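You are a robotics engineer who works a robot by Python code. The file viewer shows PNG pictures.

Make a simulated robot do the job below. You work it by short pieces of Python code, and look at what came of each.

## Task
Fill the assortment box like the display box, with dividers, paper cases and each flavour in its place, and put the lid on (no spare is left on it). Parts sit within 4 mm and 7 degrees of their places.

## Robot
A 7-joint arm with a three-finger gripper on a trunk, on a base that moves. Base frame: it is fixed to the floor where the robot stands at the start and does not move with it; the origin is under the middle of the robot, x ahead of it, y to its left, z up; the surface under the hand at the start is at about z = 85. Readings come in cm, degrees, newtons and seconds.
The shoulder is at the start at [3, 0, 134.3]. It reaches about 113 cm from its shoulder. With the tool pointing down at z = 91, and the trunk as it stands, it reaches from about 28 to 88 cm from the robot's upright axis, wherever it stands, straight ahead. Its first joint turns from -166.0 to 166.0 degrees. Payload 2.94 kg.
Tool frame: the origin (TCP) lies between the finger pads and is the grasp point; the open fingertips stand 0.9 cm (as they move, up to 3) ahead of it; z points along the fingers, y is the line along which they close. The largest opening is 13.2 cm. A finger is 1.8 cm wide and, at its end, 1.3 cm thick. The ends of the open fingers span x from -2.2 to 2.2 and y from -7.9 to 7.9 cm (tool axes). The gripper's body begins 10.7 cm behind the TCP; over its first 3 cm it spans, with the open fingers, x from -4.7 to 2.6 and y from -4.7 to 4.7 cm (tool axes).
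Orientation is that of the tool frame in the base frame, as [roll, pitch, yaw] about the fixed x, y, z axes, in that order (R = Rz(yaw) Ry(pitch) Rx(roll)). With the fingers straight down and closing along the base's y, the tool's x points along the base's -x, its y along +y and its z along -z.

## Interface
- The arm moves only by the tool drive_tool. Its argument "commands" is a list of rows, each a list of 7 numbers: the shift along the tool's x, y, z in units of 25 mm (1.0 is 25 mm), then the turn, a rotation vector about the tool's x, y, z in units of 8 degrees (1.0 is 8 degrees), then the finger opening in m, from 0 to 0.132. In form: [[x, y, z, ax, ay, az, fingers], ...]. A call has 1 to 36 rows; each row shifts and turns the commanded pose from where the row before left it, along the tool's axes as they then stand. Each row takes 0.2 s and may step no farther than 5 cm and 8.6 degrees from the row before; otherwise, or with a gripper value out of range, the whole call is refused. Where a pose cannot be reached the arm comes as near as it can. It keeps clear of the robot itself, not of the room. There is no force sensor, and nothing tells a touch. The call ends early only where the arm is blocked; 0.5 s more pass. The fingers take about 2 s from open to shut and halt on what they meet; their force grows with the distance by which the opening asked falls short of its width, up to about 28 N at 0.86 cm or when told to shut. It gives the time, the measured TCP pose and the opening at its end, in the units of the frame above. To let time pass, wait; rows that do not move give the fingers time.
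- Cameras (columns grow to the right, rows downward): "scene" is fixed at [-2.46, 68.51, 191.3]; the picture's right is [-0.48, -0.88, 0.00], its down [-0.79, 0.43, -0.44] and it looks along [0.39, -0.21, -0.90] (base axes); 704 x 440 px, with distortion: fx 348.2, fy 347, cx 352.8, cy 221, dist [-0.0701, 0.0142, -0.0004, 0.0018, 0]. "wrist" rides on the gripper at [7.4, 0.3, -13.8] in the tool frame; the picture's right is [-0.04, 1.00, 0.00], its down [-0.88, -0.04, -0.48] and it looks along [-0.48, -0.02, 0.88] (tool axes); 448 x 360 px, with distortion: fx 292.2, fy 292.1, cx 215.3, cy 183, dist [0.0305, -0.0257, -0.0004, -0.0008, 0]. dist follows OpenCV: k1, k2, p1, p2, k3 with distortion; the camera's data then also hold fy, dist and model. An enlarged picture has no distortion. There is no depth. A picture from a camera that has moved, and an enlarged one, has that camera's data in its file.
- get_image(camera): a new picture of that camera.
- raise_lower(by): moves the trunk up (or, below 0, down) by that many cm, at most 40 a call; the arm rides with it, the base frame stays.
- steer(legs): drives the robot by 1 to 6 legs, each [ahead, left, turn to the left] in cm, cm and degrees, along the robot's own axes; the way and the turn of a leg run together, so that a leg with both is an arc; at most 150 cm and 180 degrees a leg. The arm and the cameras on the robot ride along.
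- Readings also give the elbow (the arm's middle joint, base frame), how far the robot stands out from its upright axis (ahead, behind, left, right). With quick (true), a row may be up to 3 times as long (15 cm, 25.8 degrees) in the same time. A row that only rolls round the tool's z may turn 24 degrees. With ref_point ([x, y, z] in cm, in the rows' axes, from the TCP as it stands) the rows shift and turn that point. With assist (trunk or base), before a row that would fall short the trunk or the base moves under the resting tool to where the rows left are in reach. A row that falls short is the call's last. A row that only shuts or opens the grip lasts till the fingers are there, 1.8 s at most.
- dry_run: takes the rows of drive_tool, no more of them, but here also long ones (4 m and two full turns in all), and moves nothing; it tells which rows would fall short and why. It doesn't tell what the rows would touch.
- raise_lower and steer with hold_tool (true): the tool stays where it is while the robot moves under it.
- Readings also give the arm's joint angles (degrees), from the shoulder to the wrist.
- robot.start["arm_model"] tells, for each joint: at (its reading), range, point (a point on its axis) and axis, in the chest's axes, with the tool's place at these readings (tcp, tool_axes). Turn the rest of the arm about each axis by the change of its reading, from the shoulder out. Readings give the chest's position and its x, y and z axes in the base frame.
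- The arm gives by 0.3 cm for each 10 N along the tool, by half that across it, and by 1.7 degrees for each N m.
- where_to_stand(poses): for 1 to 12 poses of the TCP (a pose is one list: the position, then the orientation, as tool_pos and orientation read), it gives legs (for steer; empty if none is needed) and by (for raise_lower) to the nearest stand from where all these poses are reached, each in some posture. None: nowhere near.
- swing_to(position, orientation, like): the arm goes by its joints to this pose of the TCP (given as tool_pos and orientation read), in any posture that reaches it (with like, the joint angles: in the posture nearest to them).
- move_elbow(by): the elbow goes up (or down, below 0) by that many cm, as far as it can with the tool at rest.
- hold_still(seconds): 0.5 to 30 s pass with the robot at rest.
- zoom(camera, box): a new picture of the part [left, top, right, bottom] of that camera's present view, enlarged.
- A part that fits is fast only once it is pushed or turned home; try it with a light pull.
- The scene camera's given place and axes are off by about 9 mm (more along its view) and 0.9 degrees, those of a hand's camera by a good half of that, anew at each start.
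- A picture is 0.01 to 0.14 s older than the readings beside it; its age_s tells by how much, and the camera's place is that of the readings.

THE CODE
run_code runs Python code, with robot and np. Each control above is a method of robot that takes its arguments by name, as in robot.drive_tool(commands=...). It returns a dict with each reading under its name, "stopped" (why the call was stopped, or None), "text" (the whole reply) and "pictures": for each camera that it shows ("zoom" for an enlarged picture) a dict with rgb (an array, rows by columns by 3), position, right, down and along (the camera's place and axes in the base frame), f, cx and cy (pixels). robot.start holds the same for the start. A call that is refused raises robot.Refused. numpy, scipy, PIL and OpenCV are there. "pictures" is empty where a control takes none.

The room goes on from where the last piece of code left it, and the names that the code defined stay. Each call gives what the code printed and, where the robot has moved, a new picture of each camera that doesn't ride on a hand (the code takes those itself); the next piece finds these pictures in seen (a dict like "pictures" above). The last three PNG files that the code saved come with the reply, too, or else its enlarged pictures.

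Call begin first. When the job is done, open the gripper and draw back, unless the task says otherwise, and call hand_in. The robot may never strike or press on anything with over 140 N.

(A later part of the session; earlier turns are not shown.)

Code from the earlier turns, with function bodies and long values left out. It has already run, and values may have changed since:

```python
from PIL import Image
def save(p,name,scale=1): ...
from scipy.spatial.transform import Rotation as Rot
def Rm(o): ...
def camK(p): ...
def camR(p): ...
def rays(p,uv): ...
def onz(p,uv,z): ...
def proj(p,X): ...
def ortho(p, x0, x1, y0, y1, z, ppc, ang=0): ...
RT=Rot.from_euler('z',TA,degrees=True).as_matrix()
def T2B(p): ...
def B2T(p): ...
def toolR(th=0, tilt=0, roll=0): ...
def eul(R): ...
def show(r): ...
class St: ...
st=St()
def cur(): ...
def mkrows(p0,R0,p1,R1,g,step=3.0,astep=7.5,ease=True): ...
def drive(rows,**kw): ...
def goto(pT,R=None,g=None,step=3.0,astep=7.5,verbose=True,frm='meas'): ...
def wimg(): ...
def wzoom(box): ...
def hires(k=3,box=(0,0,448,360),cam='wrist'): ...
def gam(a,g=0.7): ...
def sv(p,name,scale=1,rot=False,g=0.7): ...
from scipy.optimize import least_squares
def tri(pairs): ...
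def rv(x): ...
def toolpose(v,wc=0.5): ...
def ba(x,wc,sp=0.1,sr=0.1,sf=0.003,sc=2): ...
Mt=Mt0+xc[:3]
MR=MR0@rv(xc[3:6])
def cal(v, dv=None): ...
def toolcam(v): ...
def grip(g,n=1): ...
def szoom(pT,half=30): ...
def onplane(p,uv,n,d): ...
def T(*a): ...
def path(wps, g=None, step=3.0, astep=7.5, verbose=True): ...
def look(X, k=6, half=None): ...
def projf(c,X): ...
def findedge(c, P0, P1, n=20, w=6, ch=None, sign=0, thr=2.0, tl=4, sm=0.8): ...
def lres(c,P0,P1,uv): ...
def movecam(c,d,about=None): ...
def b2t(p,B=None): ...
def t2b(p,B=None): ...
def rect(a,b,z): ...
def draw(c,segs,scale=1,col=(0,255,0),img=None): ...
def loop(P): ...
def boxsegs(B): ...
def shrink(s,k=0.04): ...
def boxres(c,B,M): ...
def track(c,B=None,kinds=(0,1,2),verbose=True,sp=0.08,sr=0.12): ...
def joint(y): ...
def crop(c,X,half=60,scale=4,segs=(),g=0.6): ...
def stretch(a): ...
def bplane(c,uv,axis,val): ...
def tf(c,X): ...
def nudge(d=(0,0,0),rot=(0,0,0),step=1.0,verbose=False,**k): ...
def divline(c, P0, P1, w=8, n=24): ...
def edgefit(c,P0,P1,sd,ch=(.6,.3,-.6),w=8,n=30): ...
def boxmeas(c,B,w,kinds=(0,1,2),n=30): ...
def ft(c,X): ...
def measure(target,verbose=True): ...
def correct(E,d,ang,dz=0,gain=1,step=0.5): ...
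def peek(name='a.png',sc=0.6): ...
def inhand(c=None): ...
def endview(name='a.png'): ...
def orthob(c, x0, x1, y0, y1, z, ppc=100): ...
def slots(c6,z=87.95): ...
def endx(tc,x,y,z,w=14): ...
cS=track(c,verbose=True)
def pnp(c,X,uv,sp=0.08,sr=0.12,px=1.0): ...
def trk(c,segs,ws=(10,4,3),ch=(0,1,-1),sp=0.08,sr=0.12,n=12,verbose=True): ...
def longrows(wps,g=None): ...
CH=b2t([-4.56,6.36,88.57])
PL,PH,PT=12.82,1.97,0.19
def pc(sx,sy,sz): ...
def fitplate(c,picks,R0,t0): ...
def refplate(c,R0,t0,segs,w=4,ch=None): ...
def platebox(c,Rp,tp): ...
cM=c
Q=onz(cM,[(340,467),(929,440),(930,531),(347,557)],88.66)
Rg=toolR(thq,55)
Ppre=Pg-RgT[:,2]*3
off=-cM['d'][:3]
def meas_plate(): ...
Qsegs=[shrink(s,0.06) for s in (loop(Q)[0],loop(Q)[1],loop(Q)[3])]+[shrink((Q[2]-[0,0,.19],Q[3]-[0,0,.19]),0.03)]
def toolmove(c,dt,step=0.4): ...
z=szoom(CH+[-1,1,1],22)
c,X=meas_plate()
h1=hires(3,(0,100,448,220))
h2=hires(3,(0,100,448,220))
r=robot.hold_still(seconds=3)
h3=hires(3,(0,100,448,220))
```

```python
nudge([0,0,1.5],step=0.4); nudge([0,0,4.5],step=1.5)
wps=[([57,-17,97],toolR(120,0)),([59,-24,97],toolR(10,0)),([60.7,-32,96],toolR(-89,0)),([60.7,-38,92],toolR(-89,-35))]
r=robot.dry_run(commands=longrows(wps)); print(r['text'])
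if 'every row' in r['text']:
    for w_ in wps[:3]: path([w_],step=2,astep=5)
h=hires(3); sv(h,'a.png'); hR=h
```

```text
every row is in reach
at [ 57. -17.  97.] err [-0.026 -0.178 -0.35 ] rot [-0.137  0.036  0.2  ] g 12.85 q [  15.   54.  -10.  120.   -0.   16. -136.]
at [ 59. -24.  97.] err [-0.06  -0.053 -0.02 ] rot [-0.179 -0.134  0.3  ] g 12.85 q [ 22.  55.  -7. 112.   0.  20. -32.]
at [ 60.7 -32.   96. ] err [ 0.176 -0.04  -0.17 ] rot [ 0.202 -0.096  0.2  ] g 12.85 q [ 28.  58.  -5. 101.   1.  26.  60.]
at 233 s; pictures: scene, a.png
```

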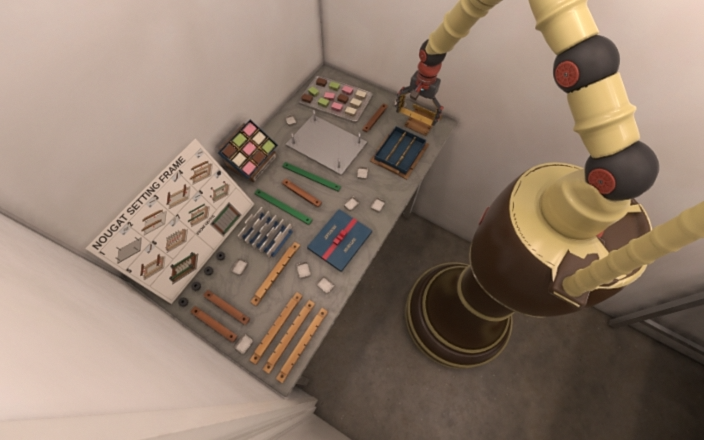

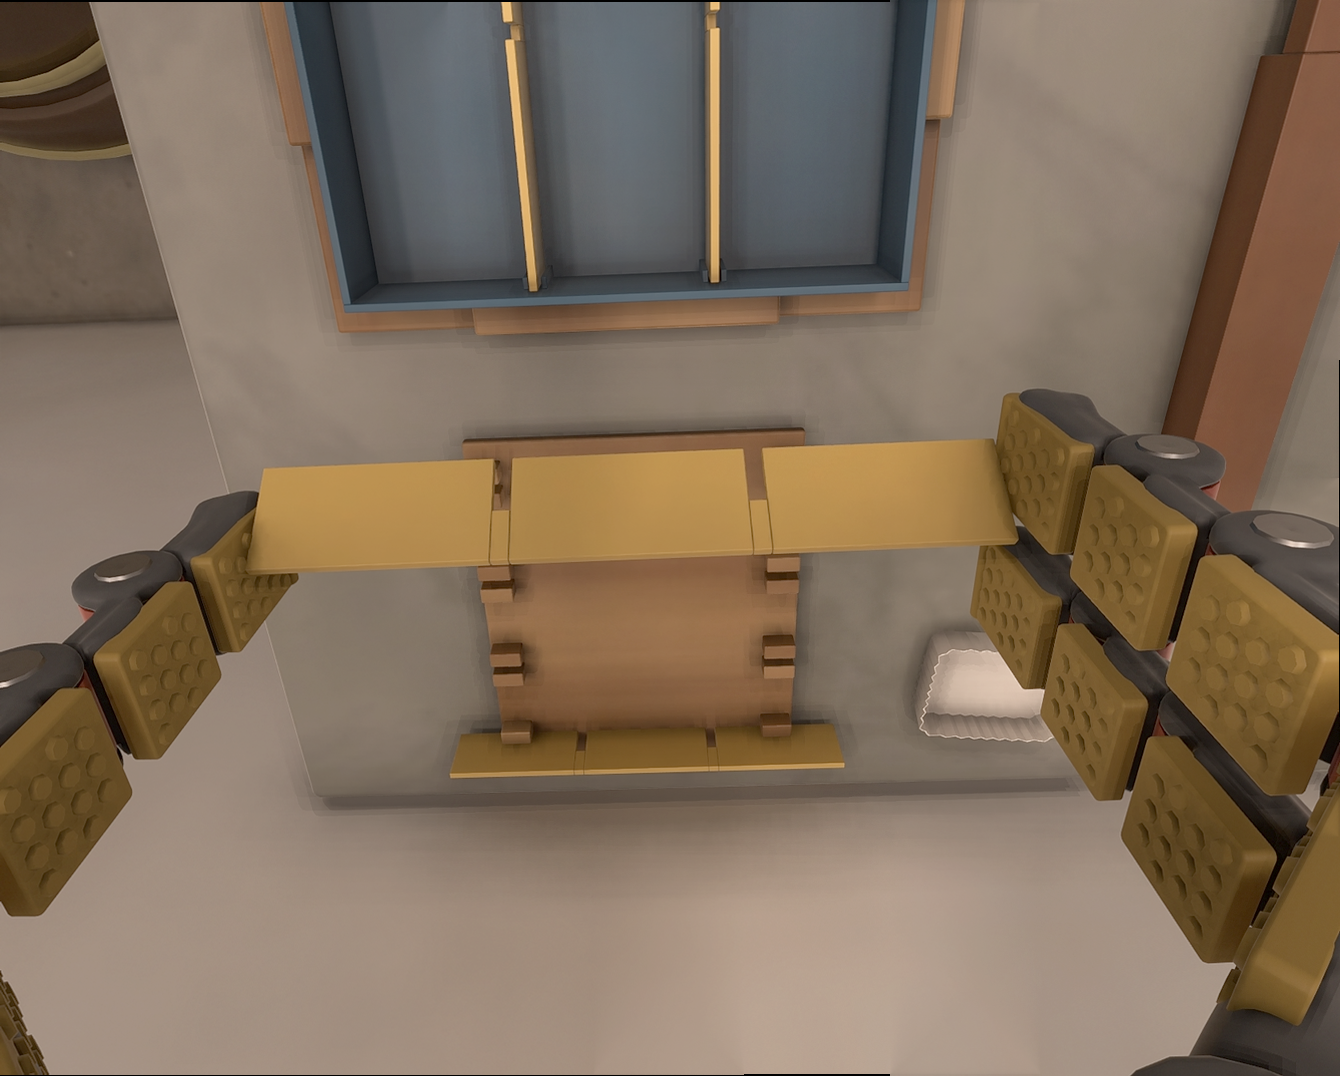

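```python
cR=track(cal(hR))
h6=hires(6,(70,135,350,200)); tc=toolcam(h6)
R0=np.array([[0,1,0],[.574,0,.819],[.819,0,-.574]]).T
Psegs=[(pc(-.95,1,1),pc(-.4,1,1)),(pc(-.28,1,1),pc(.28,1,1)),(pc(.4,1,1),pc(.95,1,1)),(pc(-1,.9,1),pc(-1,-.9,1)),(pc(1,.9,1),pc(1,-.9,1)),(pc(-.85,-1,-1),pc(.85,-1,-1))]
Rp,tp=fitplate(toolcam(hR),[(pc(-1,1,1),(263,469)),(pc(1,1,1),(993,439)),(pc(-1,-1,1),(246,570)),(pc(1,-1,1),(1016,540))],Rot.from_matrix(R0).as_matrix(),np.array([0.8,-0.05,0]))
print(Rp.T,tp)
Rp,tp=refplate(tc,Rp,tp,Psegs,w=3); print(Rp.T,tp,np.degrees(np.arctan2(Rp[0,1],Rp[2,1])))
Image.fromarray(draw(tc,[np.array(s)@Rp.T+tp for s in Psegs])).save('a.png')
path([([60.7,-41.5,93],toolR(-89,0))],step=1.5)
h=hires(4,(90,0,340,160)); cR2=cal(h); sv(h,'b.png')
```

```text
track d [-0.05  -0.019 -0.062 -0.05  -0.015  0.049] n 148 med|r| 0.08 sides [0, 2, 3]
plate res 0.67
[[-0.001  1.     0.012]
 [ 0.6   -0.009  0.8  ]
 [ 0.8    0.009 -0.6  ]] [ 0.737 -0.098 -0.076]
ref med 0.08 [14, 14, 14, 14, 14, 14]
[[-0.004  1.     0.018]
 [ 0.586 -0.013  0.81 ]
 [ 0.81   0.014 -0.586]] [ 0.76  -0.067 -0.107] 35.88620955312541
at [ 60.7 -41.5  93. ] err [ 0.181 -0.012 -0.24 ] rot [ 0.002 -0.1    0.4  ] g 12.85 q [35. 65. -6. 90.  0. 30. 53.]
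at 235 s; pictures: scene, a.png, b.png
```

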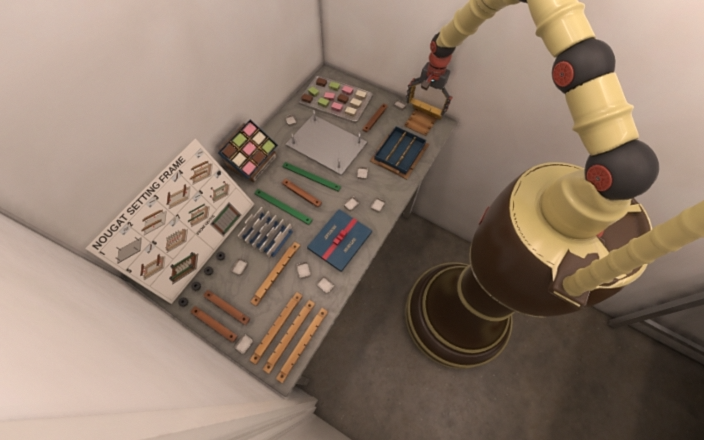

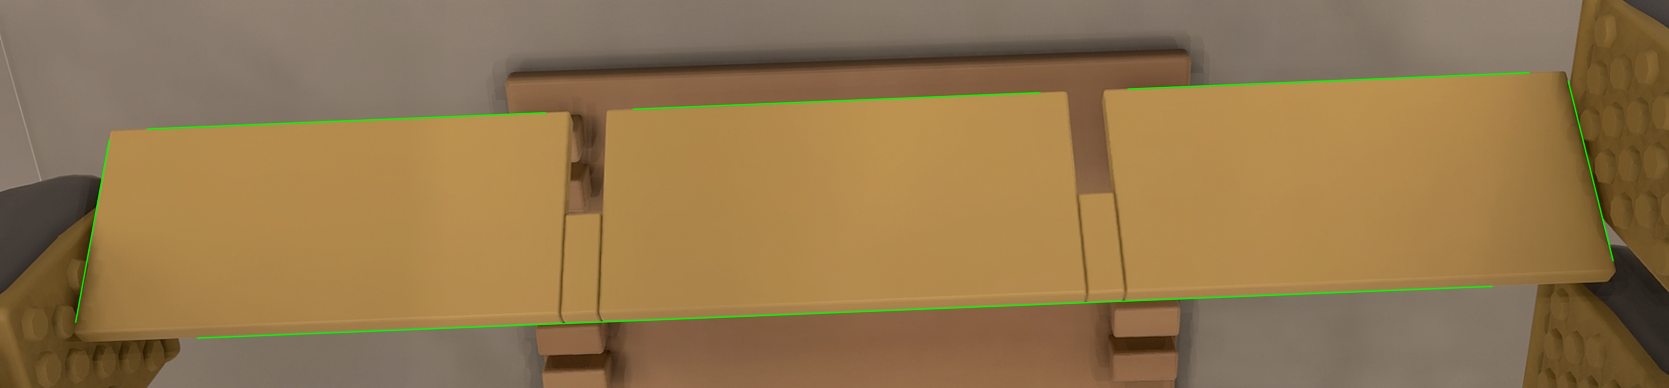

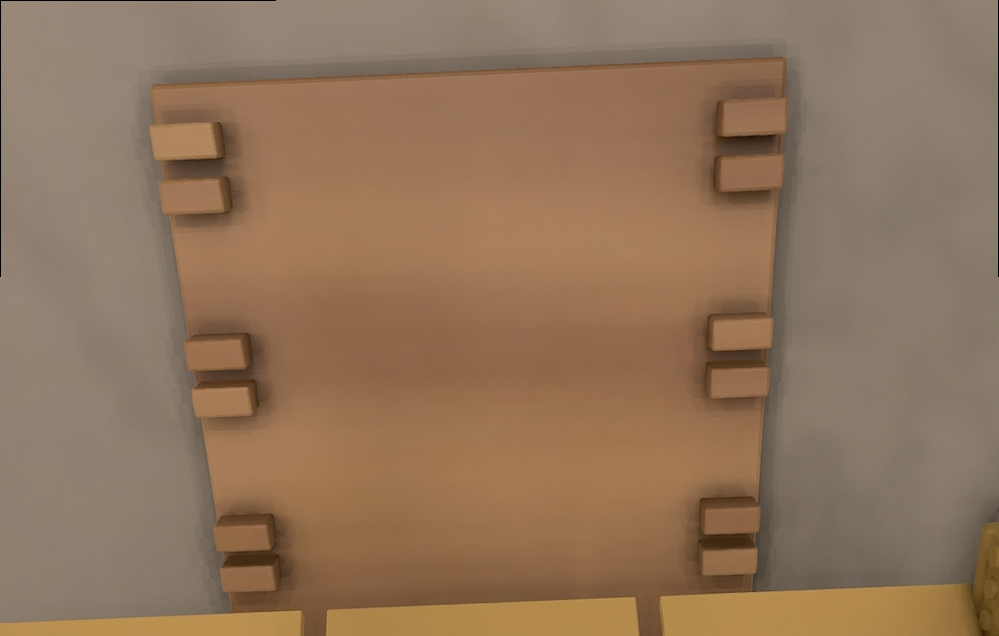

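```python
RK=dict(u=60.72,v=-38.17,phi=1.0,a=4.95,b=4.3,po=4.83,pi=3.83,s=0.15,w=0.5,zb=85.68,zp=86.33,p=3.2)
Rdes=rv([0,0,RK['phi']])@np.array([[1,0,0],[0,0,-1],[0,1,0]]).T
RtT=Rdes@Rp.T
ctr=np.array([RK['u'],RK['v'],85.68+PH/2+2.2]); Pt=ctr-RtT@tp
path([([60.7,-38,93],toolR(-89,-15)),(Pt+[0,0,1],RT@RtT),(Pt,None)],step=1,astep=4)
h=hires(3); cL=track(cal(h))
def r2t(p,K): return np.asarray(p,float)@rv([0,0,K['phi']]).T+[K['u'],K['v'],0]
def racksegs(K,rows=(1,0,-1),sides=(-1,1)):
    S=[]
    for sx in sides:
        for i in rows:
            y0=i*K['p']
            for yy in (K['s'],-K['s']-K['w']):
                S.append(r2t([[sx*(K['pi']+.15),y0+yy,K['zp']],[sx*(K['po']-.15),y0+yy,K['zp']]],K))
            S.append(r2t([[sx*K['a'],y0-1.0,K['zb']],[sx*K['a'],y0-2.2,K['zb']]],K))
            for yy in (K['s'],-K['s']-K['w']):
                S.append(r2t([[sx*K['po'],y0+yy+.1,K['zp']],[sx*K['po'],y0+yy+.4,K['zp']]],K))
    return S
Image.fromarray(draw(cL,racksegs(RK))).save('a.png')
Image.fromarray(draw(cR2,racksegs(RK))).save('b.png')
```

```text
at [ 60.804 -38.847  89.225] err [ 0.193  0.097 -0.185] rot [-0.119  0.066 -0.033] g 12.85 q [ 20.  60.  13.  91. -91.  33. 155.]
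Traceback (most recent call last):
  File "code63", line 7, in <module>
    h=hires(3); cL=track(cal(h))
                   ~~~~~^^^^^^^^
  File "code15", line 31, in track
    d=least_squares(lambda d:np.r_[(lambda r:np.sign(r)*np.sqrt(np.log1p((r/(0.7*k))**2)))(boxres(movecam(c,d),B,M)),d[:3]/sp,d[3:]/sr],d,x_scale=0.05).x
      ~~~~~~~~~~~~~^^^^^^^^^^^^^^^^^^^^^^^^^^^^^^^^^^^^^^^^^^^^^^^^^^^^^^^^^^^^^^^^^^^^^^^^^^^^^^^^^^^^^^^^^^^^^^^^^^^^^^^^^^^^^^^^^^^^^^^^^^^^^^^^^^^^
  File "code15", line 31, in <lambda>
    d=least_squares(lambda d:np.r_[(lambda r:np.sign(r)*np.sqrt(np.log1p((r/(0.7*k))**2)))(boxres(movecam(c,d),B,M)),d[:3]/sp,d[3:]/sr],d,x_scale=0.05).x
                                                                                           ~~~~~~^^^^^^^^^^^^^^^^^^
  File "code15", line 24, in boxres
    S=boxsegs(B); return np.concatenate([lres(c,*S[kd][j],uv)*(0.5 if kd==2 else 1) for kd,j,uv in M])
                         ~~~~~~~~~~~~~~^^^^^^^^^^^^^^^^^^^^^^^^^^^^^^^^^^^^^^^^^^^^^^^^^^^^^^^^^^^^^^^
ValueError: need at least one array to concatenate
at 238 s; pictures: scene, 1005_zoom.png, 1006_zoom.png, 1007_zoom.png
```

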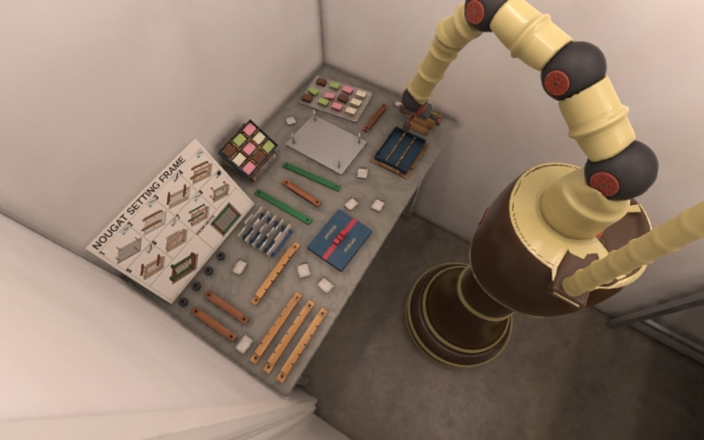

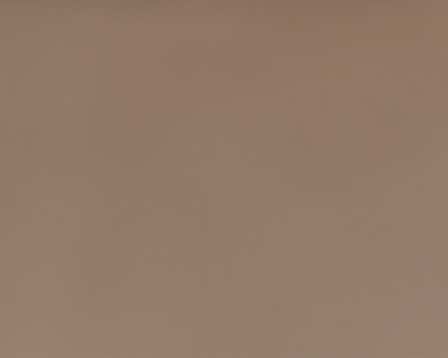

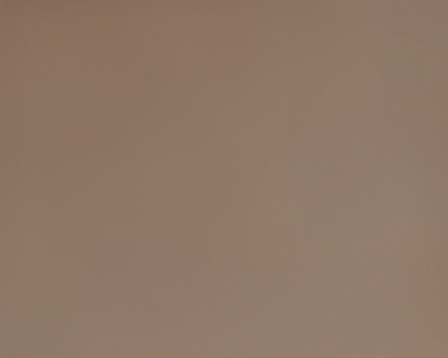

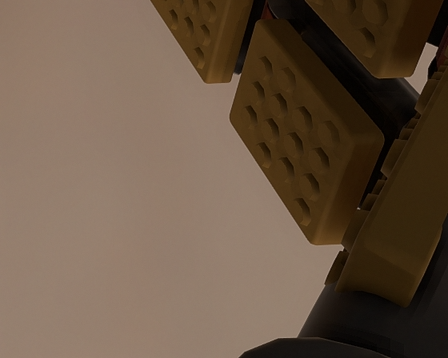

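```python
cL=cal(h)
def r2t(p,K): return np.asarray(p,float)@rv([0,0,K['phi']]).T+[K['u'],K['v'],0]
def racksegs(K,rows=(1,0,-1),sides=(-1,1)):
    S=[]
    for sx in sides:
        for i in rows:
            y0=i*K['p']
            for yy in (K['s'],-K['s']-K['w']):
                S.append(r2t([[sx*(K['pi']+.15),y0+yy,K['zp']],[sx*(K['po']-.15),y0+yy,K['zp']]],K))
            S.append(r2t([[sx*K['a'],y0-1.0,K['zb']],[sx*K['a'],y0-2.2,K['zb']]],K))
            for yy in (K['s'],-K['s']-K['w']):
                S.append(r2t([[sx*K['po'],y0+yy+.1,K['zp']],[sx*K['po'],y0+yy+.4,K['zp']]],K))
    return S
Image.fromarray(draw(cL,racksegs(RK))[:700]).save('a.png')
Image.fromarray(draw(cR2,racksegs(RK))).save('b.png')
q=crop(cS,[60.7,-37,86],(200,130),3); Image.fromarray(draw(q,racksegs(RK))).save('c.png')
```

```text
at 238 s; pictures: a.png, b.png, c.png
```

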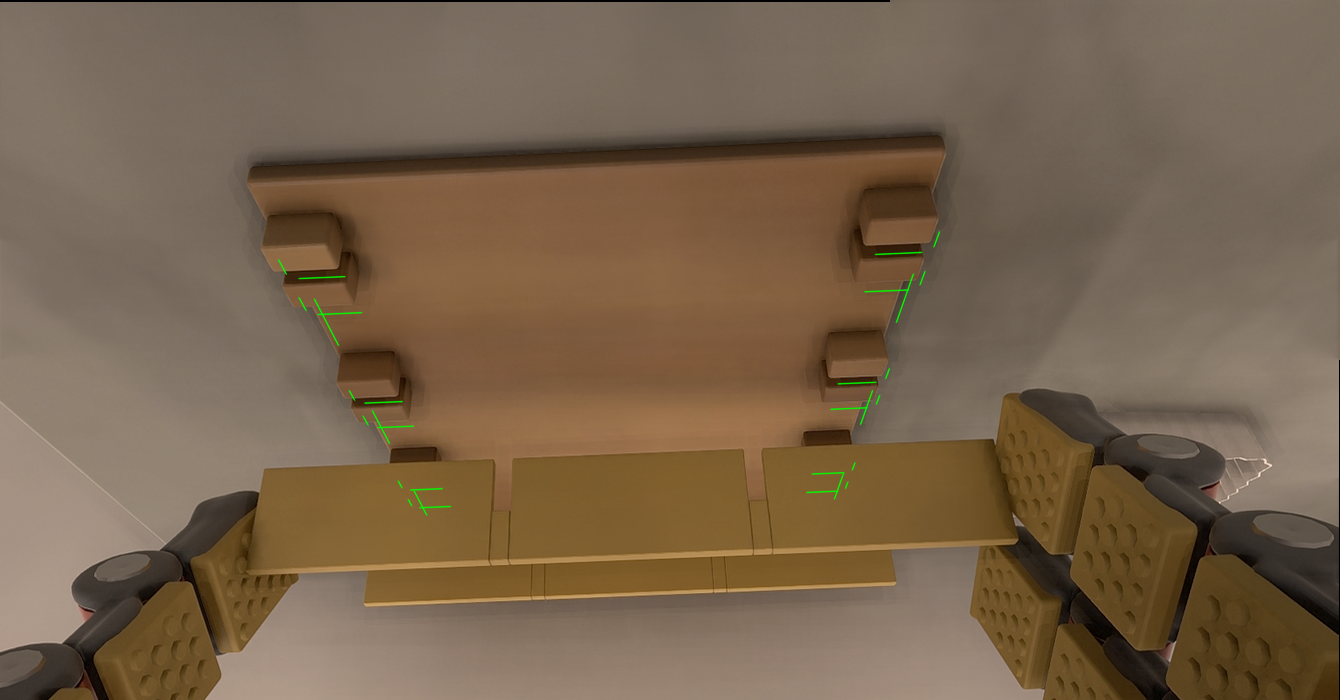

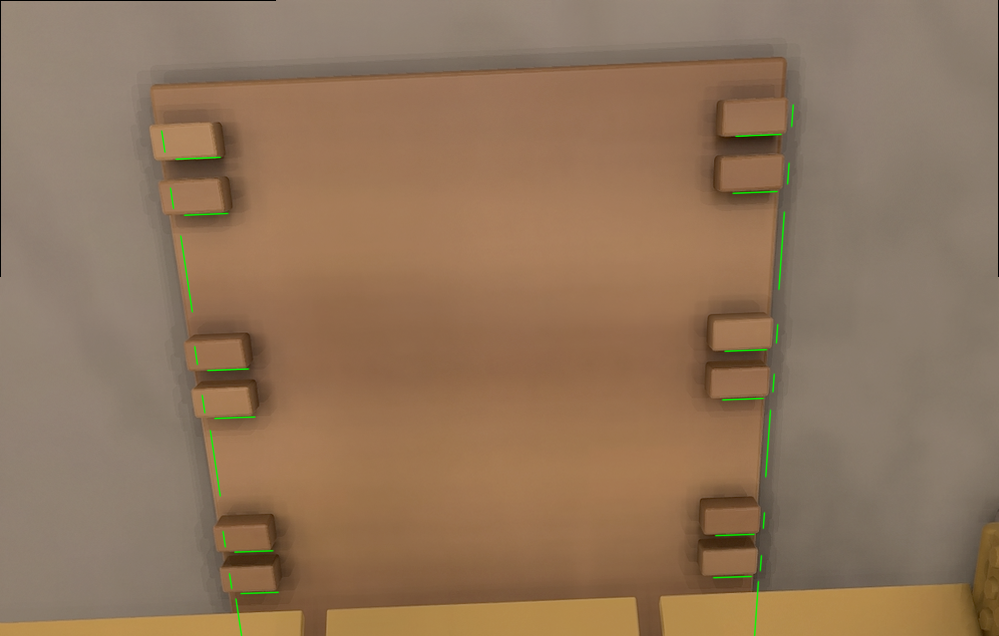

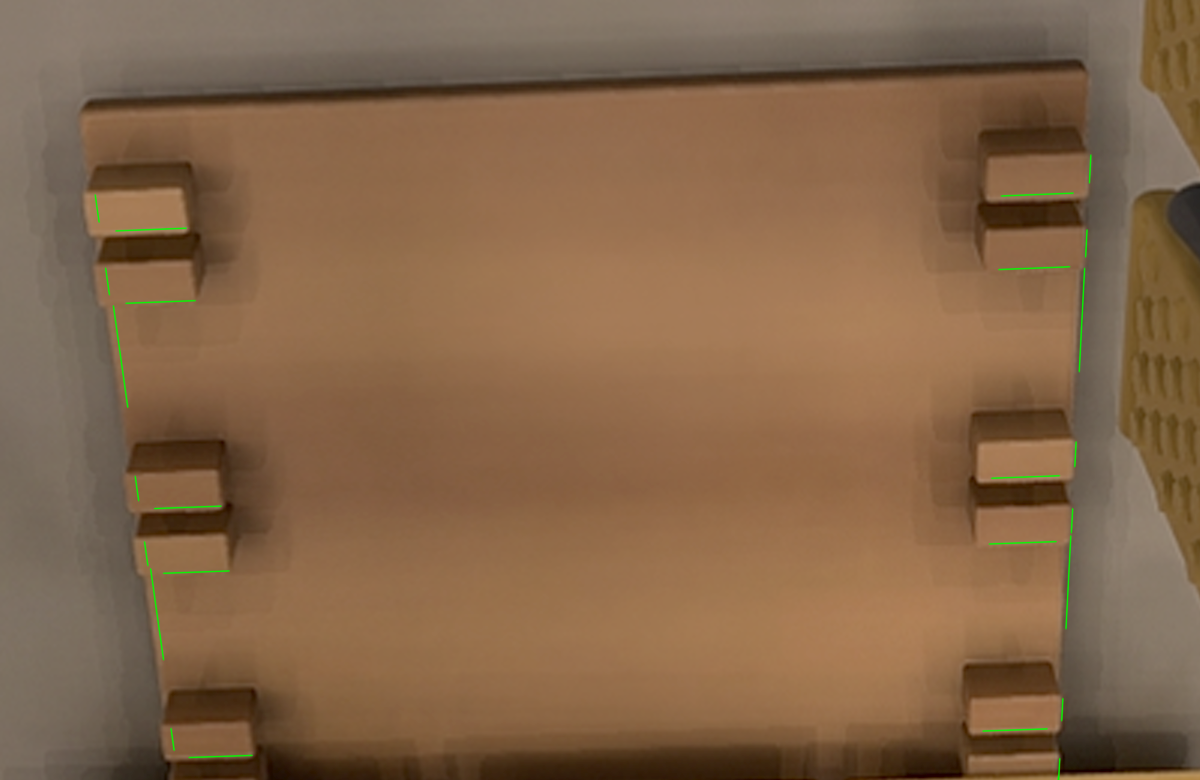

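```python
LUM=(.5,.35,.15); CHR=(1,0,-1)
def rackedges(K,rows=(1,0),top=False):
    E=[]
    for sx in (-1,1):
        for i in rows:
            y0=i*K['p']; xa,xb=sx*(K['pi']+.2),sx*(K['po']-.2)
            E.append(([[xa,y0+K['s'],K['zp']],[xb,y0+K['s'],K['zp']]],LUM,(0,1,0),5,1))
            E.append(([[xa,y0-K['s'],K['zp']],[xb,y0-K['s'],K['zp']]],LUM,(0,-1,0),5,1))
            if not top: E.append(([[xa,y0+K['s']+K['w'],K['zp']],[xb,y0+K['s']+K['w'],K['zp']]],LUM,(0,-1,0),5,2))
            E.append(([[sx*K['a'],y0-1.5,K['zb']],[sx*K['a'],y0-2.2,K['zb']]],CHR,(-sx,0,0),8,0))
            E.append(([[sx*K['po'],y0+K['s']+.15,K['zp']],[sx*K['po'],y0+K['s']+.35,K['zp']]],CHR,(-sx,0,0),3,0))
    if not top: E.append(([[-4.5,K['b'],K['zb']],[4.5,K['b'],K['zb']]],LUM,(0,-1,0),12,0))
    return [(r2t(s,K),ch,np.array(d_,float),n,lv) for s,ch,d_,n,lv in E]
def emeas(c,E,w,lvmax=9):
    M=[]
    for j,(s,ch,d_,n,lv) in enumerate(E):
        if lv>lvmax: continue
        sg=np.sign(lres(c,*s,projf(c,[s.mean(0)+0.05*d_]))[0])
        e=findedge(c,*s,n,w*c['f']/880,ch=ch,sign=sg,thr=1.0,tl=2)
        if len(e): M.append((j,e[:,1:]))
    return M
def eres(c,E,M): return np.concatenate([lres(c,*E[j][0],uv) for j,uv in M])*880/c['f']
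rob=lambda r,s=1.0:np.sign(r)*np.sqrt(np.log1p((r/s)**2))
def etrack(c,E,sched=((16,0),(7,1),(3,9),(2.5,9)),sp=0.12,sr=0.12,verbose=True):
    d=np.zeros(6)
    if '_f' not in c: c['_f']=np.asarray(c['rgb']).astype(np.float32)
    for w,lv in sched:
        M=emeas(movecam(c,d),E,w,lv)
        d=least_squares(lambda d:np.r_[rob(eres(movecam(c,d),E,M),max(0.7,w/5)),d[:3]/sp,d[3:]/sr],d,x_scale=0.05).x
    q=movecam(c,d); q['d']=d; q['M']=M; r=eres(q,E,M)
    if verbose: print('etrack',d,len(r),'med %.2f max %.1f'%(np.median(np.abs(r)),np.abs(r).max()))
    return q
RK.update(u=60.67,po=4.87,a=5.0,b=4.2,s=0.16)
keys=('u','v','phi','a','b','po','s','w','zb','zp','p')
Vs=[(cS,False,0.02),(cR2,True,0.15),(cL,False,0.15)]
for it in range(3):
    Tk=[etrack(c_,rackedges(RK,top=tp_)) for c_,tp_,_ in Vs]
    def jr(y):
        K=dict(RK); K.update(zip(keys,y)); res=[]
        for i,(c_,tp_,sp) in enumerate(Vs):
            d=y[len(keys)+6*i:][:6]; res+=[rob(eres(movecam(c_,d),rackedges(K,top=tp_),Tk[i]['M']),0.7),d[:3]/sp,d[3:]/min(sp*1.5,0.12)]
        return np.r_[np.concatenate(res),(K['zb']-85.68)/0.03]
    y=least_squares(jr,np.r_[[RK[k] for k in keys],np.concatenate([t['d'] for t in Tk])],x_scale=0.05).x
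    RK.update(zip(keys,y)); print({k:round(float(v),3) for k,v in RK.items()})
c=etrack(cL,rackedges(RK)); Image.fromarray(draw(c,[e[0] for e in rackedges(RK)])[80:650,150:1100]).save('a.png')
def t2r(p): return (np.asarray(p)-[RK['u'],RK['v'],0])@rv([0,0,RK['phi']])
def plate_in_rack(c):
    X=t2r(ft(c,np.array([pc(-.68,1,0),pc(.68,1,0),pc(0,-1,0),pc(0,1,0)])@Rp.T+tp)); print('bottom at pegs',X[0],X[1],'lean %.2f'%np.degrees((X[2,1]-X[3,1])/PH)); return X
X=plate_in_rack(c)
```

```text
etrack [0.01  0.152 0.17  0.021 0.023 0.048] 104 med 0.28 max 1.8
etrack [ 0.071  0.02   0.179 -0.003 -0.022 -0.051] 78 med 0.18 max 2.3
etrack [ 0.068  0.001  0.133  0.203 -0.031 -0.076] 86 med 0.39 max 2.1
{'u': 60.656, 'v': -38.141, 'phi': 0.976, 'a': 4.959, 'b': -129.106, 'po': 4.854, 'pi': 3.83, 's': 0.149, 'w': 0.478, 'zb': 85.679, 'zp': 86.454, 'p': 3.176}
etrack [ 0.001  0.005 -0.001 -0.006  0.029  0.021] 104 med 0.06 max 0.3
etrack [ 0.054  0.002  0.019 -0.006 -0.008 -0.091] 84 med 0.06 max 1.1
etrack [ 0.05  -0.228  0.062  0.071 -0.06  -0.099] 100 med 0.27 max 1.9
{'u': 60.656, 'v': -38.172, 'phi': 0.98, 'a': 4.959, 'b': -21770.019, 'po': 4.863, 'pi': 3.83, 's': 0.148, 'w': 0.475, 'zb': 85.68, 'zp': 86.405, 'p': 3.186}
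etrack [ 0.002  0.007 -0.003 -0.019  0.033  0.021] 104 med 0.06 max 0.4
etrack [ 0.055 -0.017  0.018 -0.02  -0.001 -0.09 ] 84 med 0.07 max 1.0
etrack [ 0.051 -0.209  0.052  0.05  -0.042 -0.119] 102 med 0.18 max 1.7
{'u': 60.656, 'v': -38.172, 'phi': 0.981, 'a': 4.959, 'b': 827278.624, 'po': 4.863, 'pi': 3.83, 's': 0.148, 'w': 0.475, 'zb': 85.68, 'zp': 86.405, 'p': 3.186}
etrack [ 0.051 -0.21   0.052  0.057 -0.044 -0.122] 102 med 0.19 max 1.9
bottom at pegs [-4.123 -0.094 87.735] [ 4.595 -0.12  87.729] lean 0.07
at 238 s; pictures: a.png
```

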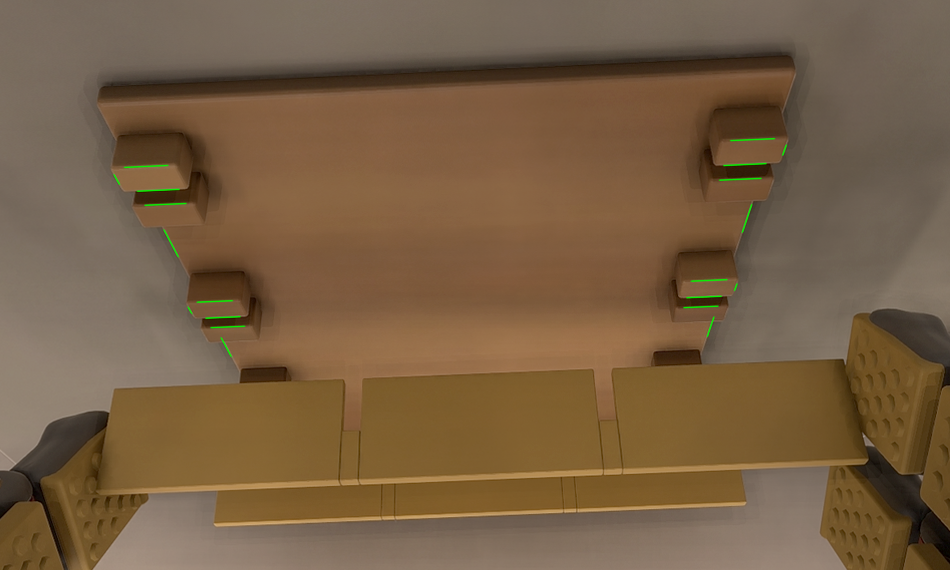

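```python
RK['b']=float(t2r(onz(q,[(600,88)],85.68))[0,1]); print(RK['b'])
for it in range(2):
    Tk=[etrack(c_,rackedges(RK,top=tp_)) for c_,tp_,_ in Vs]
    y=least_squares(jr,np.r_[[RK[k] for k in keys],np.concatenate([t['d'] for t in Tk])],x_scale=0.05).x
    RK.update(zip(keys,y)); print({k:round(float(v),3) for k,v in RK.items()})
c=etrack(cL,rackedges(RK)); X=plate_in_rack(c); dL=c['d'].copy()
def rack_step(dz,gain=1.0,rot=0):
    global c,X
    m=X[:2].mean(0); nudge(rv([0,0,RK['phi']])@np.array([-m[0]*0.5,-m[1]*gain,dz]),[0,0,rot],step=0.3); drive([[0,0,0,0,0,0,st.g]])
    h=hires(4,(60,20,370,200)); c0=cal(h); c0=movecam(c0,dL); c=etrack(c0,rackedges(RK)); X=plate_in_rack(c)
    Image.fromarray(draw(c,[e[0] for e in rackedges(RK)])).save('a.png')
rack_step(-0.7)
rack_step(-(X[:2,2].mean()-86.62))
```

```text
4.3777609112199585
etrack [ 0.001  0.014  0.003 -0.022  0.031  0.023] 116 med 0.10 max 0.6
etrack [ 0.055 -0.017  0.018 -0.02  -0.001 -0.089] 84 med 0.07 max 1.0
etrack [ 0.052 -0.208  0.053  0.045 -0.042 -0.116] 107 med 0.19 max 2.4
{'u': 60.656, 'v': -38.183, 'phi': 0.982, 'a': 4.958, 'b': 4.366, 'po': 4.869, 'pi': 3.83, 's': 0.148, 'w': 0.476, 'zb': 85.68, 'zp': 86.387, 'p': 3.19}
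etrack [ 0.002  0.007 -0.004 -0.019  0.035  0.02 ] 116 med 0.08 max 0.5
etrack [ 0.056 -0.024  0.018 -0.014  0.003 -0.089] 84 med 0.08 max 0.9
etrack [ 0.051 -0.196  0.052  0.024 -0.038 -0.127] 114 med 0.21 max 1.9
{'u': 60.656, 'v': -38.188, 'phi': 0.985, 'a': 4.958, 'b': 4.37, 'po': 4.872, 'pi': 3.83, 's': 0.148, 'w': 0.476, 'zb': 85.68, 'zp': 86.378, 'p': 3.191}
etrack [ 0.051 -0.195  0.049  0.047 -0.038 -0.137] 115 med 0.20 max 2.3
bottom at pegs [-4.123 -0.062 87.732] [ 4.595 -0.09  87.725] lean 0.08
etrack [-0.029 -0.005  0.003 -0.043 -0.004  0.012] 113 med 0.23 max 2.3
bottom at pegs [-4.266 -0.026 87.08 ] [ 4.452 -0.054 87.069] lean 0.02
etrack [-0.09  -0.015  0.032 -0.019  0.015 -0.017] 91 med 0.22 max 2.3
bottom at pegs [-4.274 -0.011 86.601] [ 4.444 -0.044 86.59 ] lean 0.08
at 241 s; pictures: scene, a.png
```

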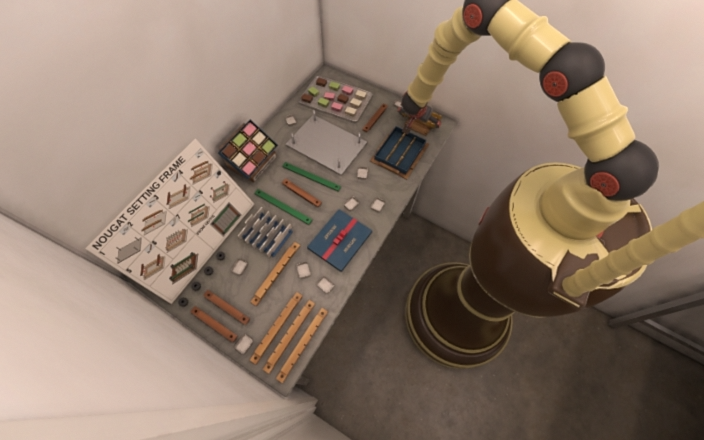

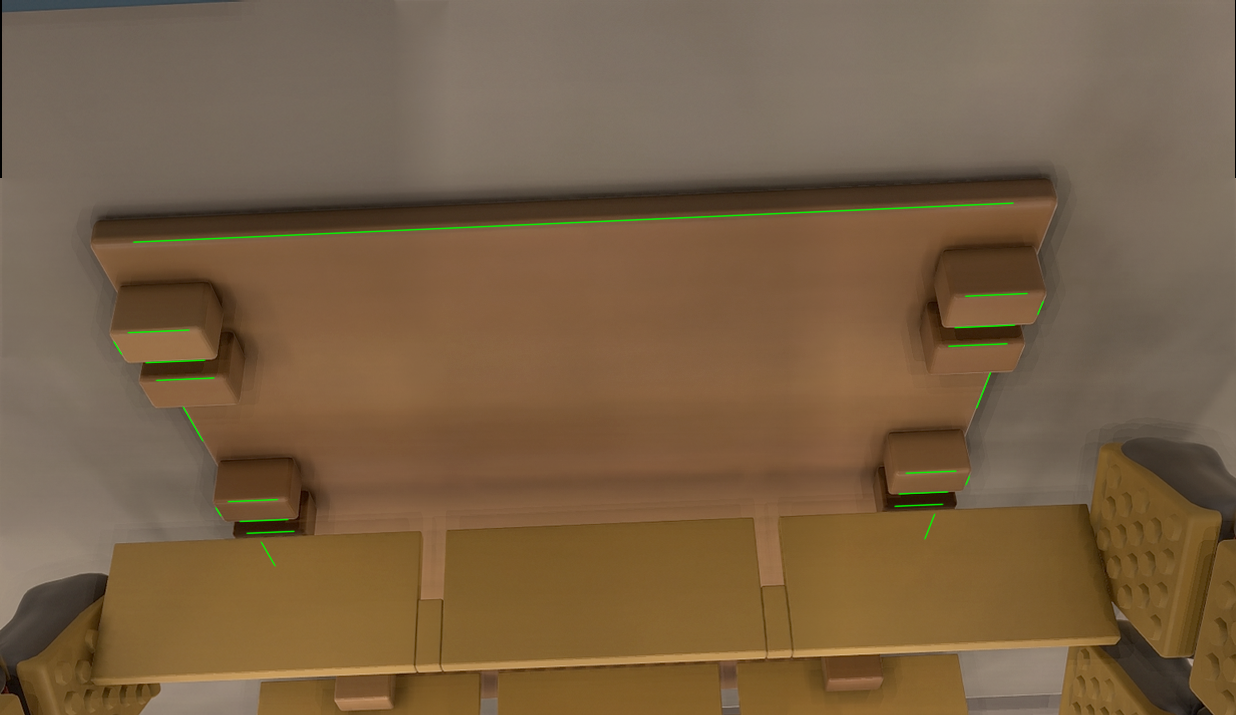

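```python
def plate_check():
    tc=dict(c); tc.update(position=Mt,right=MR[:,0],down=MR[:,1],along=MR[:,2])
    R2,t2=refplate(tc,Rp,tp,Psegs,w=4); print('inhand d',t2-tp,np.degrees(Rot.from_matrix(R2@Rp.T).as_rotvec()))
plate_check()
rack_step(-0.42); plate_check()
```

```text
ref med 0.09 [14, 14, 14, 13, 10, 14]
inhand d [ 0.    -0.006  0.006] [-0.044  0.17  -0.037]
etrack [-0.034 -0.     0.019 -0.012  0.021 -0.027] 98 med 0.25 max 2.1
bottom at pegs [-4.309  0.047 86.158] [ 4.408  0.036 86.145] lean 0.06
ref med 0.22 [10, 14, 12, 13, 10, 14]
inhand d [-0.003  0.001  0.006] [ 0.095 -0.303  0.03 ]
at 242 s; pictures: scene, a.png
```

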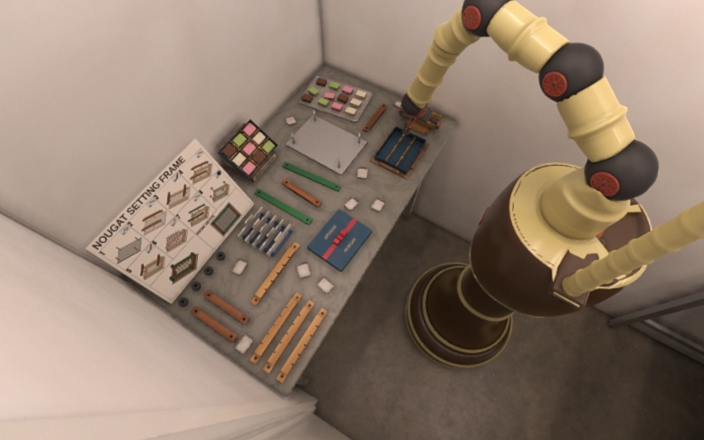

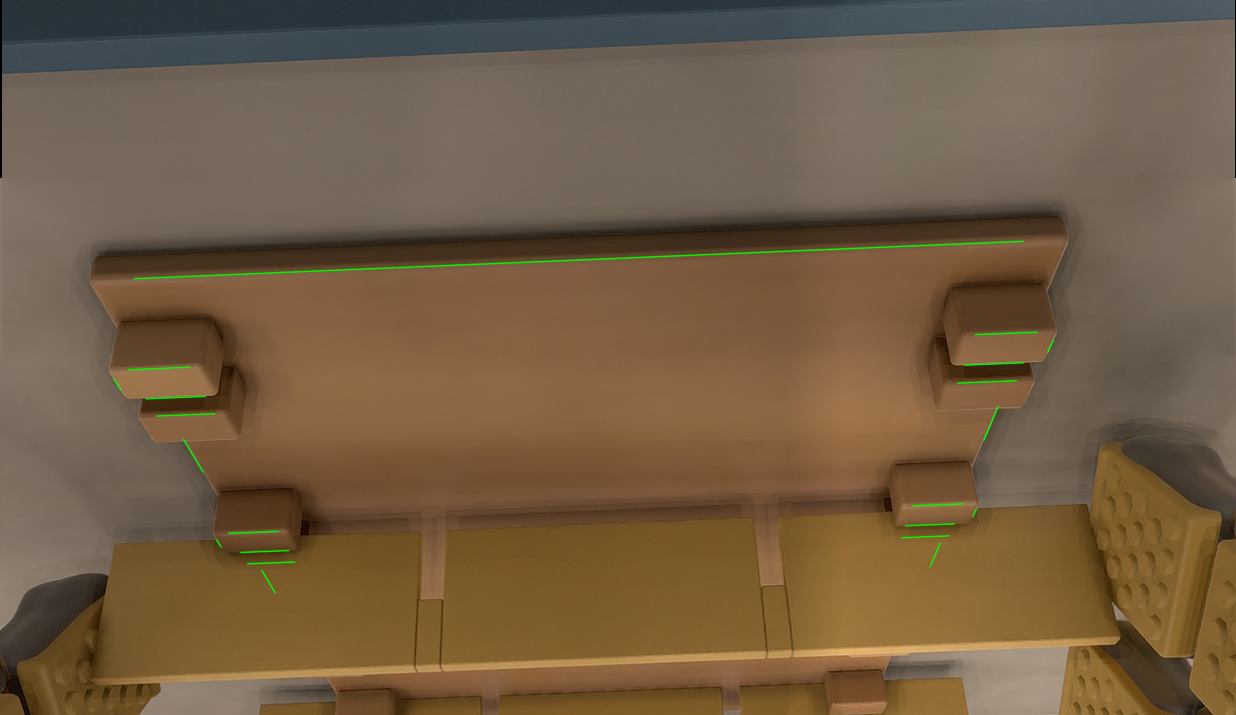

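```python
rack_step(-0.2,gain=0.7); plate_check()
print(grip(13.2,3))
h=hires(4,(60,20,370,200)); sv(h,'b.png')
```

```text
etrack [-0.026  0.109  0.011 -0.004  0.031 -0.021] 100 med 0.36 max 2.3
bottom at pegs [-4.323  0.013 86.006] [ 4.395 -0.016 85.996] lean -0.01
ref med 0.11 [13, 14, 14, 13, 9, 14]
inhand d [-0.002 -0.007  0.006] [-0.049 -0.227 -0.049]
13.16
at 244 s; pictures: scene, a.png, b.png
```

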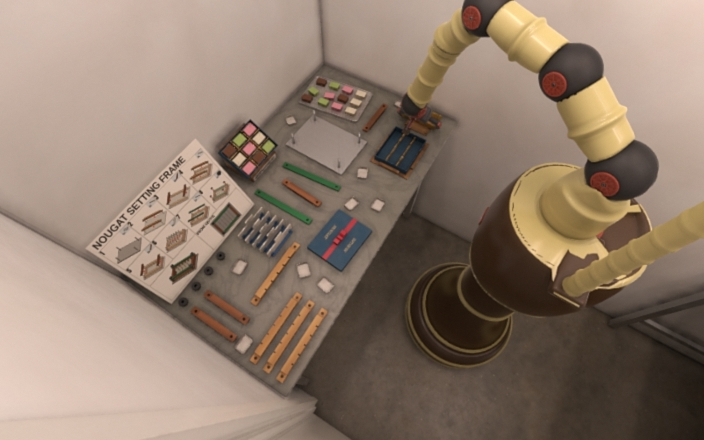

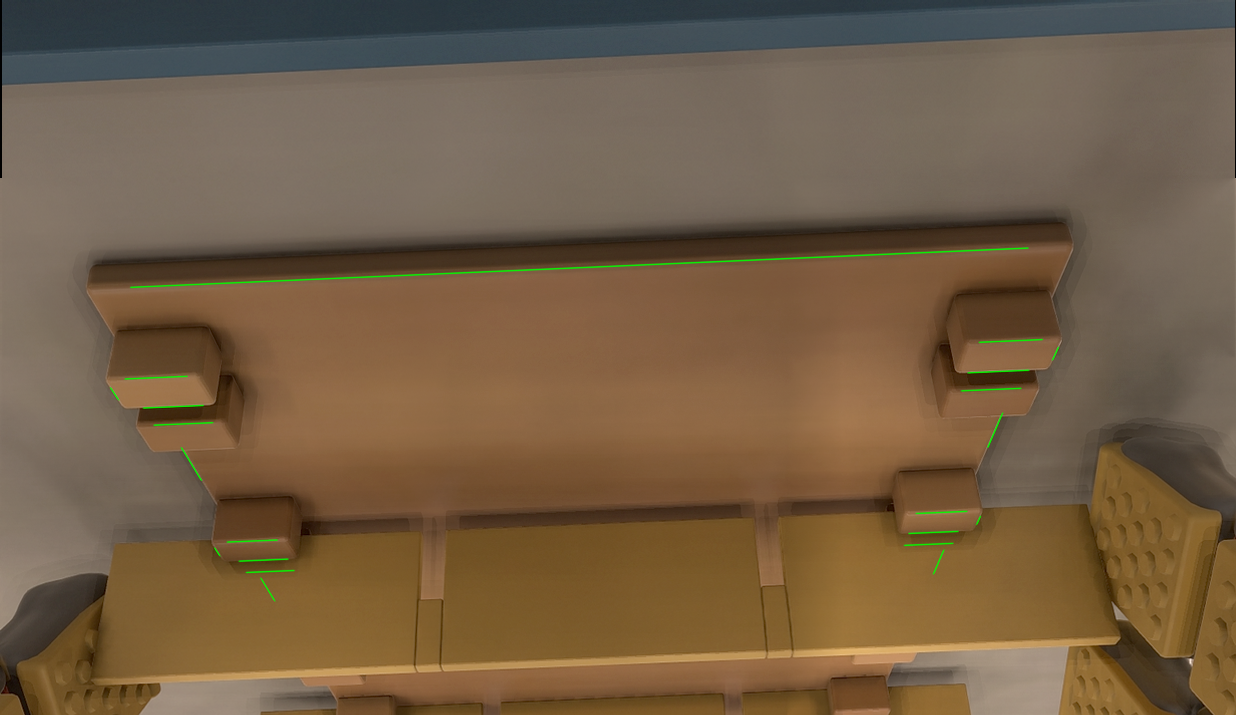

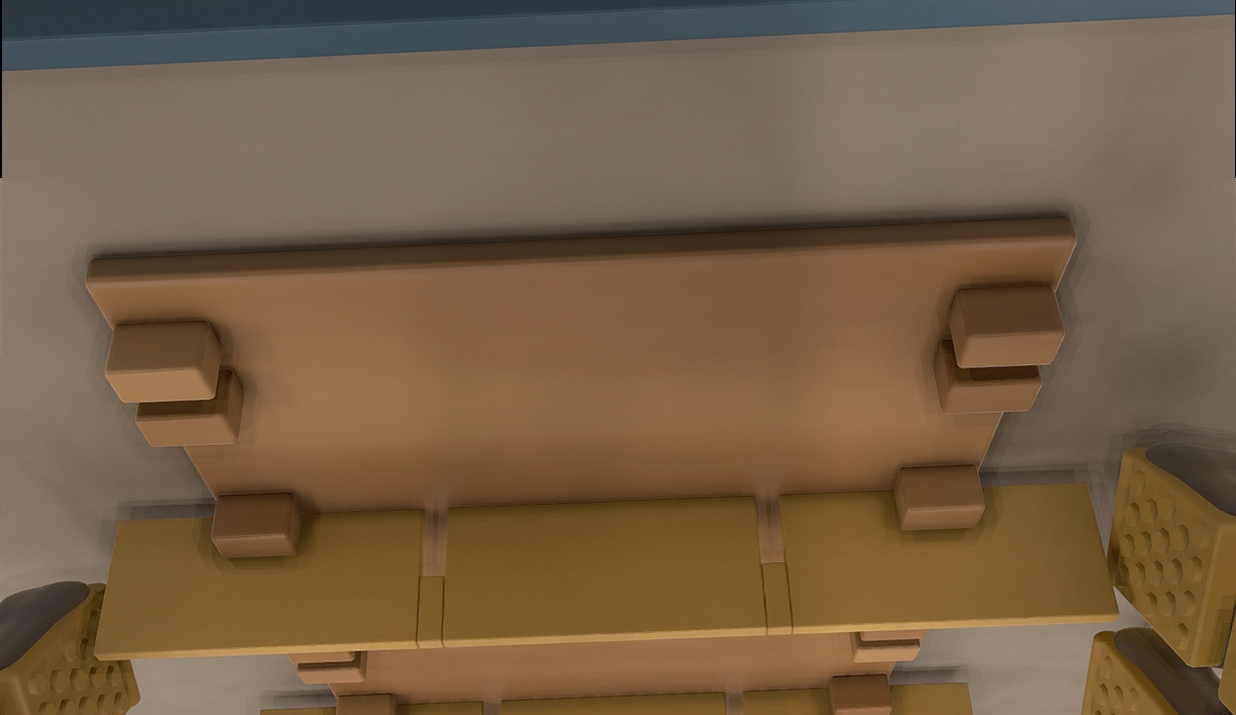

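```python
nudge([0,0.8,2.5],step=0.3); nudge([0,1,3],step=1)
path([([60.7,-34,96],toolR(-89,0))],step=1.5,astep=5)
path([([60.7,-30,97],toolR(1,0))],g=1.8)
r=robot.steer(legs=[[12,0,0]],hold_tool=True); st.last=r; print(r['text']); st.p,st.R=cur()
path([([60.4,-24,97],toolR(1,0))]); h=hires(3); c=track(cal(h)); sv(h,'a.png',0.7)
```

```text
at [ 60.7 -34.   96. ] err [ 0.026  0.06  -0.22 ] rot [-0.096 -0.202  0.3  ] g 13.16 q [30. 57. -3. 98.  0. 26. 59.]
at [ 60.7 -30.   97. ] err [ 0.     0.036 -0.33 ] rot [-0.196 -0.204  0.3  ] g 1.78 q [ 26.  53.   1. 100.  -0.  25. -28.]
t: 256.7
tool_pos: [67.44, 4.33, 96.86]
orientation: [-179.7, 0.2, -149.0]
grip_width: 1.78
joint angles: [32.4, 44.5, 6.9, 114.8, 0.0, 13.3, -33.5]
elbow: [52.68, 4.7, 163.0]
trunk travel left (down, up): [-42.8, 11.2]
robot x, y, heading: [14.57, 5.04, 29.9]
stands out: [51.7, 28.2, 29.3, 32.8]
chest position: [15.16, 4.88, 136.33]
chest axes: [[0.8674, 0.4976, -0.0042], [-0.4976, 0.8674, 0.0016], [0.0044, 0.0007, 1.0]]
at [ 60.4 -24.   97. ] err [ 0.065 -0.032 -0.17 ] rot [-0.2   -0.003 -0.1  ] g 1.78 q [ 26.  41.   9. 119.  -0.  11. -27.]
track d [-0.043  0.007 -0.017 -0.053  0.008 -0.065] n 241 med|r| 0.09 sides [0, 1, 2, 3]
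at 258 s; pictures: scene, a.png
```

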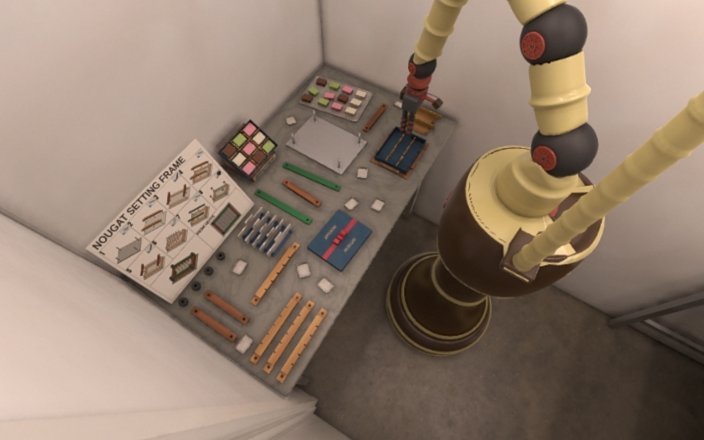

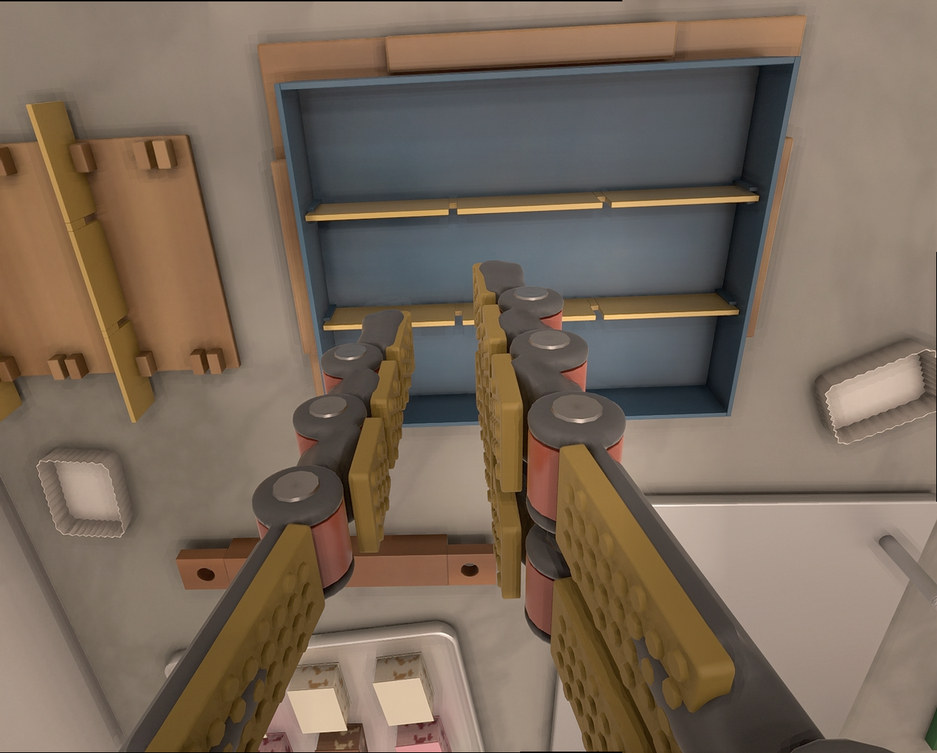

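```python
r=robot.raise_lower(by=-12,hold_tool=True); st.last=r; print(r['joint angles'],r['elbow'],r['stopped'])
r=robot.move_elbow(by=-6); st.last=r; print(r['joint angles'],r['elbow'],r['stopped'])
st.p,st.R=cur()
path([([60.75,-38.2,95],toolR(1.0)),([60.75,-38.2,92],None)],step=2)
def racklook(x0=6):
    h=hires(3,(150,0,300,300)); c=cal(h); sv(h,'b.png'); tc=toolcam(h)
    zt_=c['pt'][2]-87.66
    f=edgefit(tc,[x0,-0.15,zt_],[-6,-0.1,zt_],-1,w=14); print('edge',f,'pt',c['pt'],'ends',endx(tc,6.41,f[0][0]+0.095+6.4*f[0][1],zt_,20),endx(tc,-6.41,f[0][0]+0.095-6.4*f[0][1],zt_,20))
    return f[0]
f=racklook()
```

```text
[26.2, 27.6, 5.5, 122.8, -0.1, 23.9, -27.2] [43.14, 7.87, 160.01] None
[26.2, 25.0, 4.6, 123.1, 0.0, 27.1, -27.3] [41.29, 7.94, 158.7] None
at [ 60.75 -38.2   92.  ] err [ 0.024  0.064 -0.24 ] rot [ 0.098  0.102 -0.   ] g 1.78 q [ 39.  37.   6. 109.   0.  28. -41.]
edge (array([-0.208, -0.001]), 30, np.float64(0.0014913954681154973)) pt [ 60.832 -38.068  91.82 ] ends 6.435243259834345 -6.411089822316207
at 266 s; pictures: scene, b.png
```

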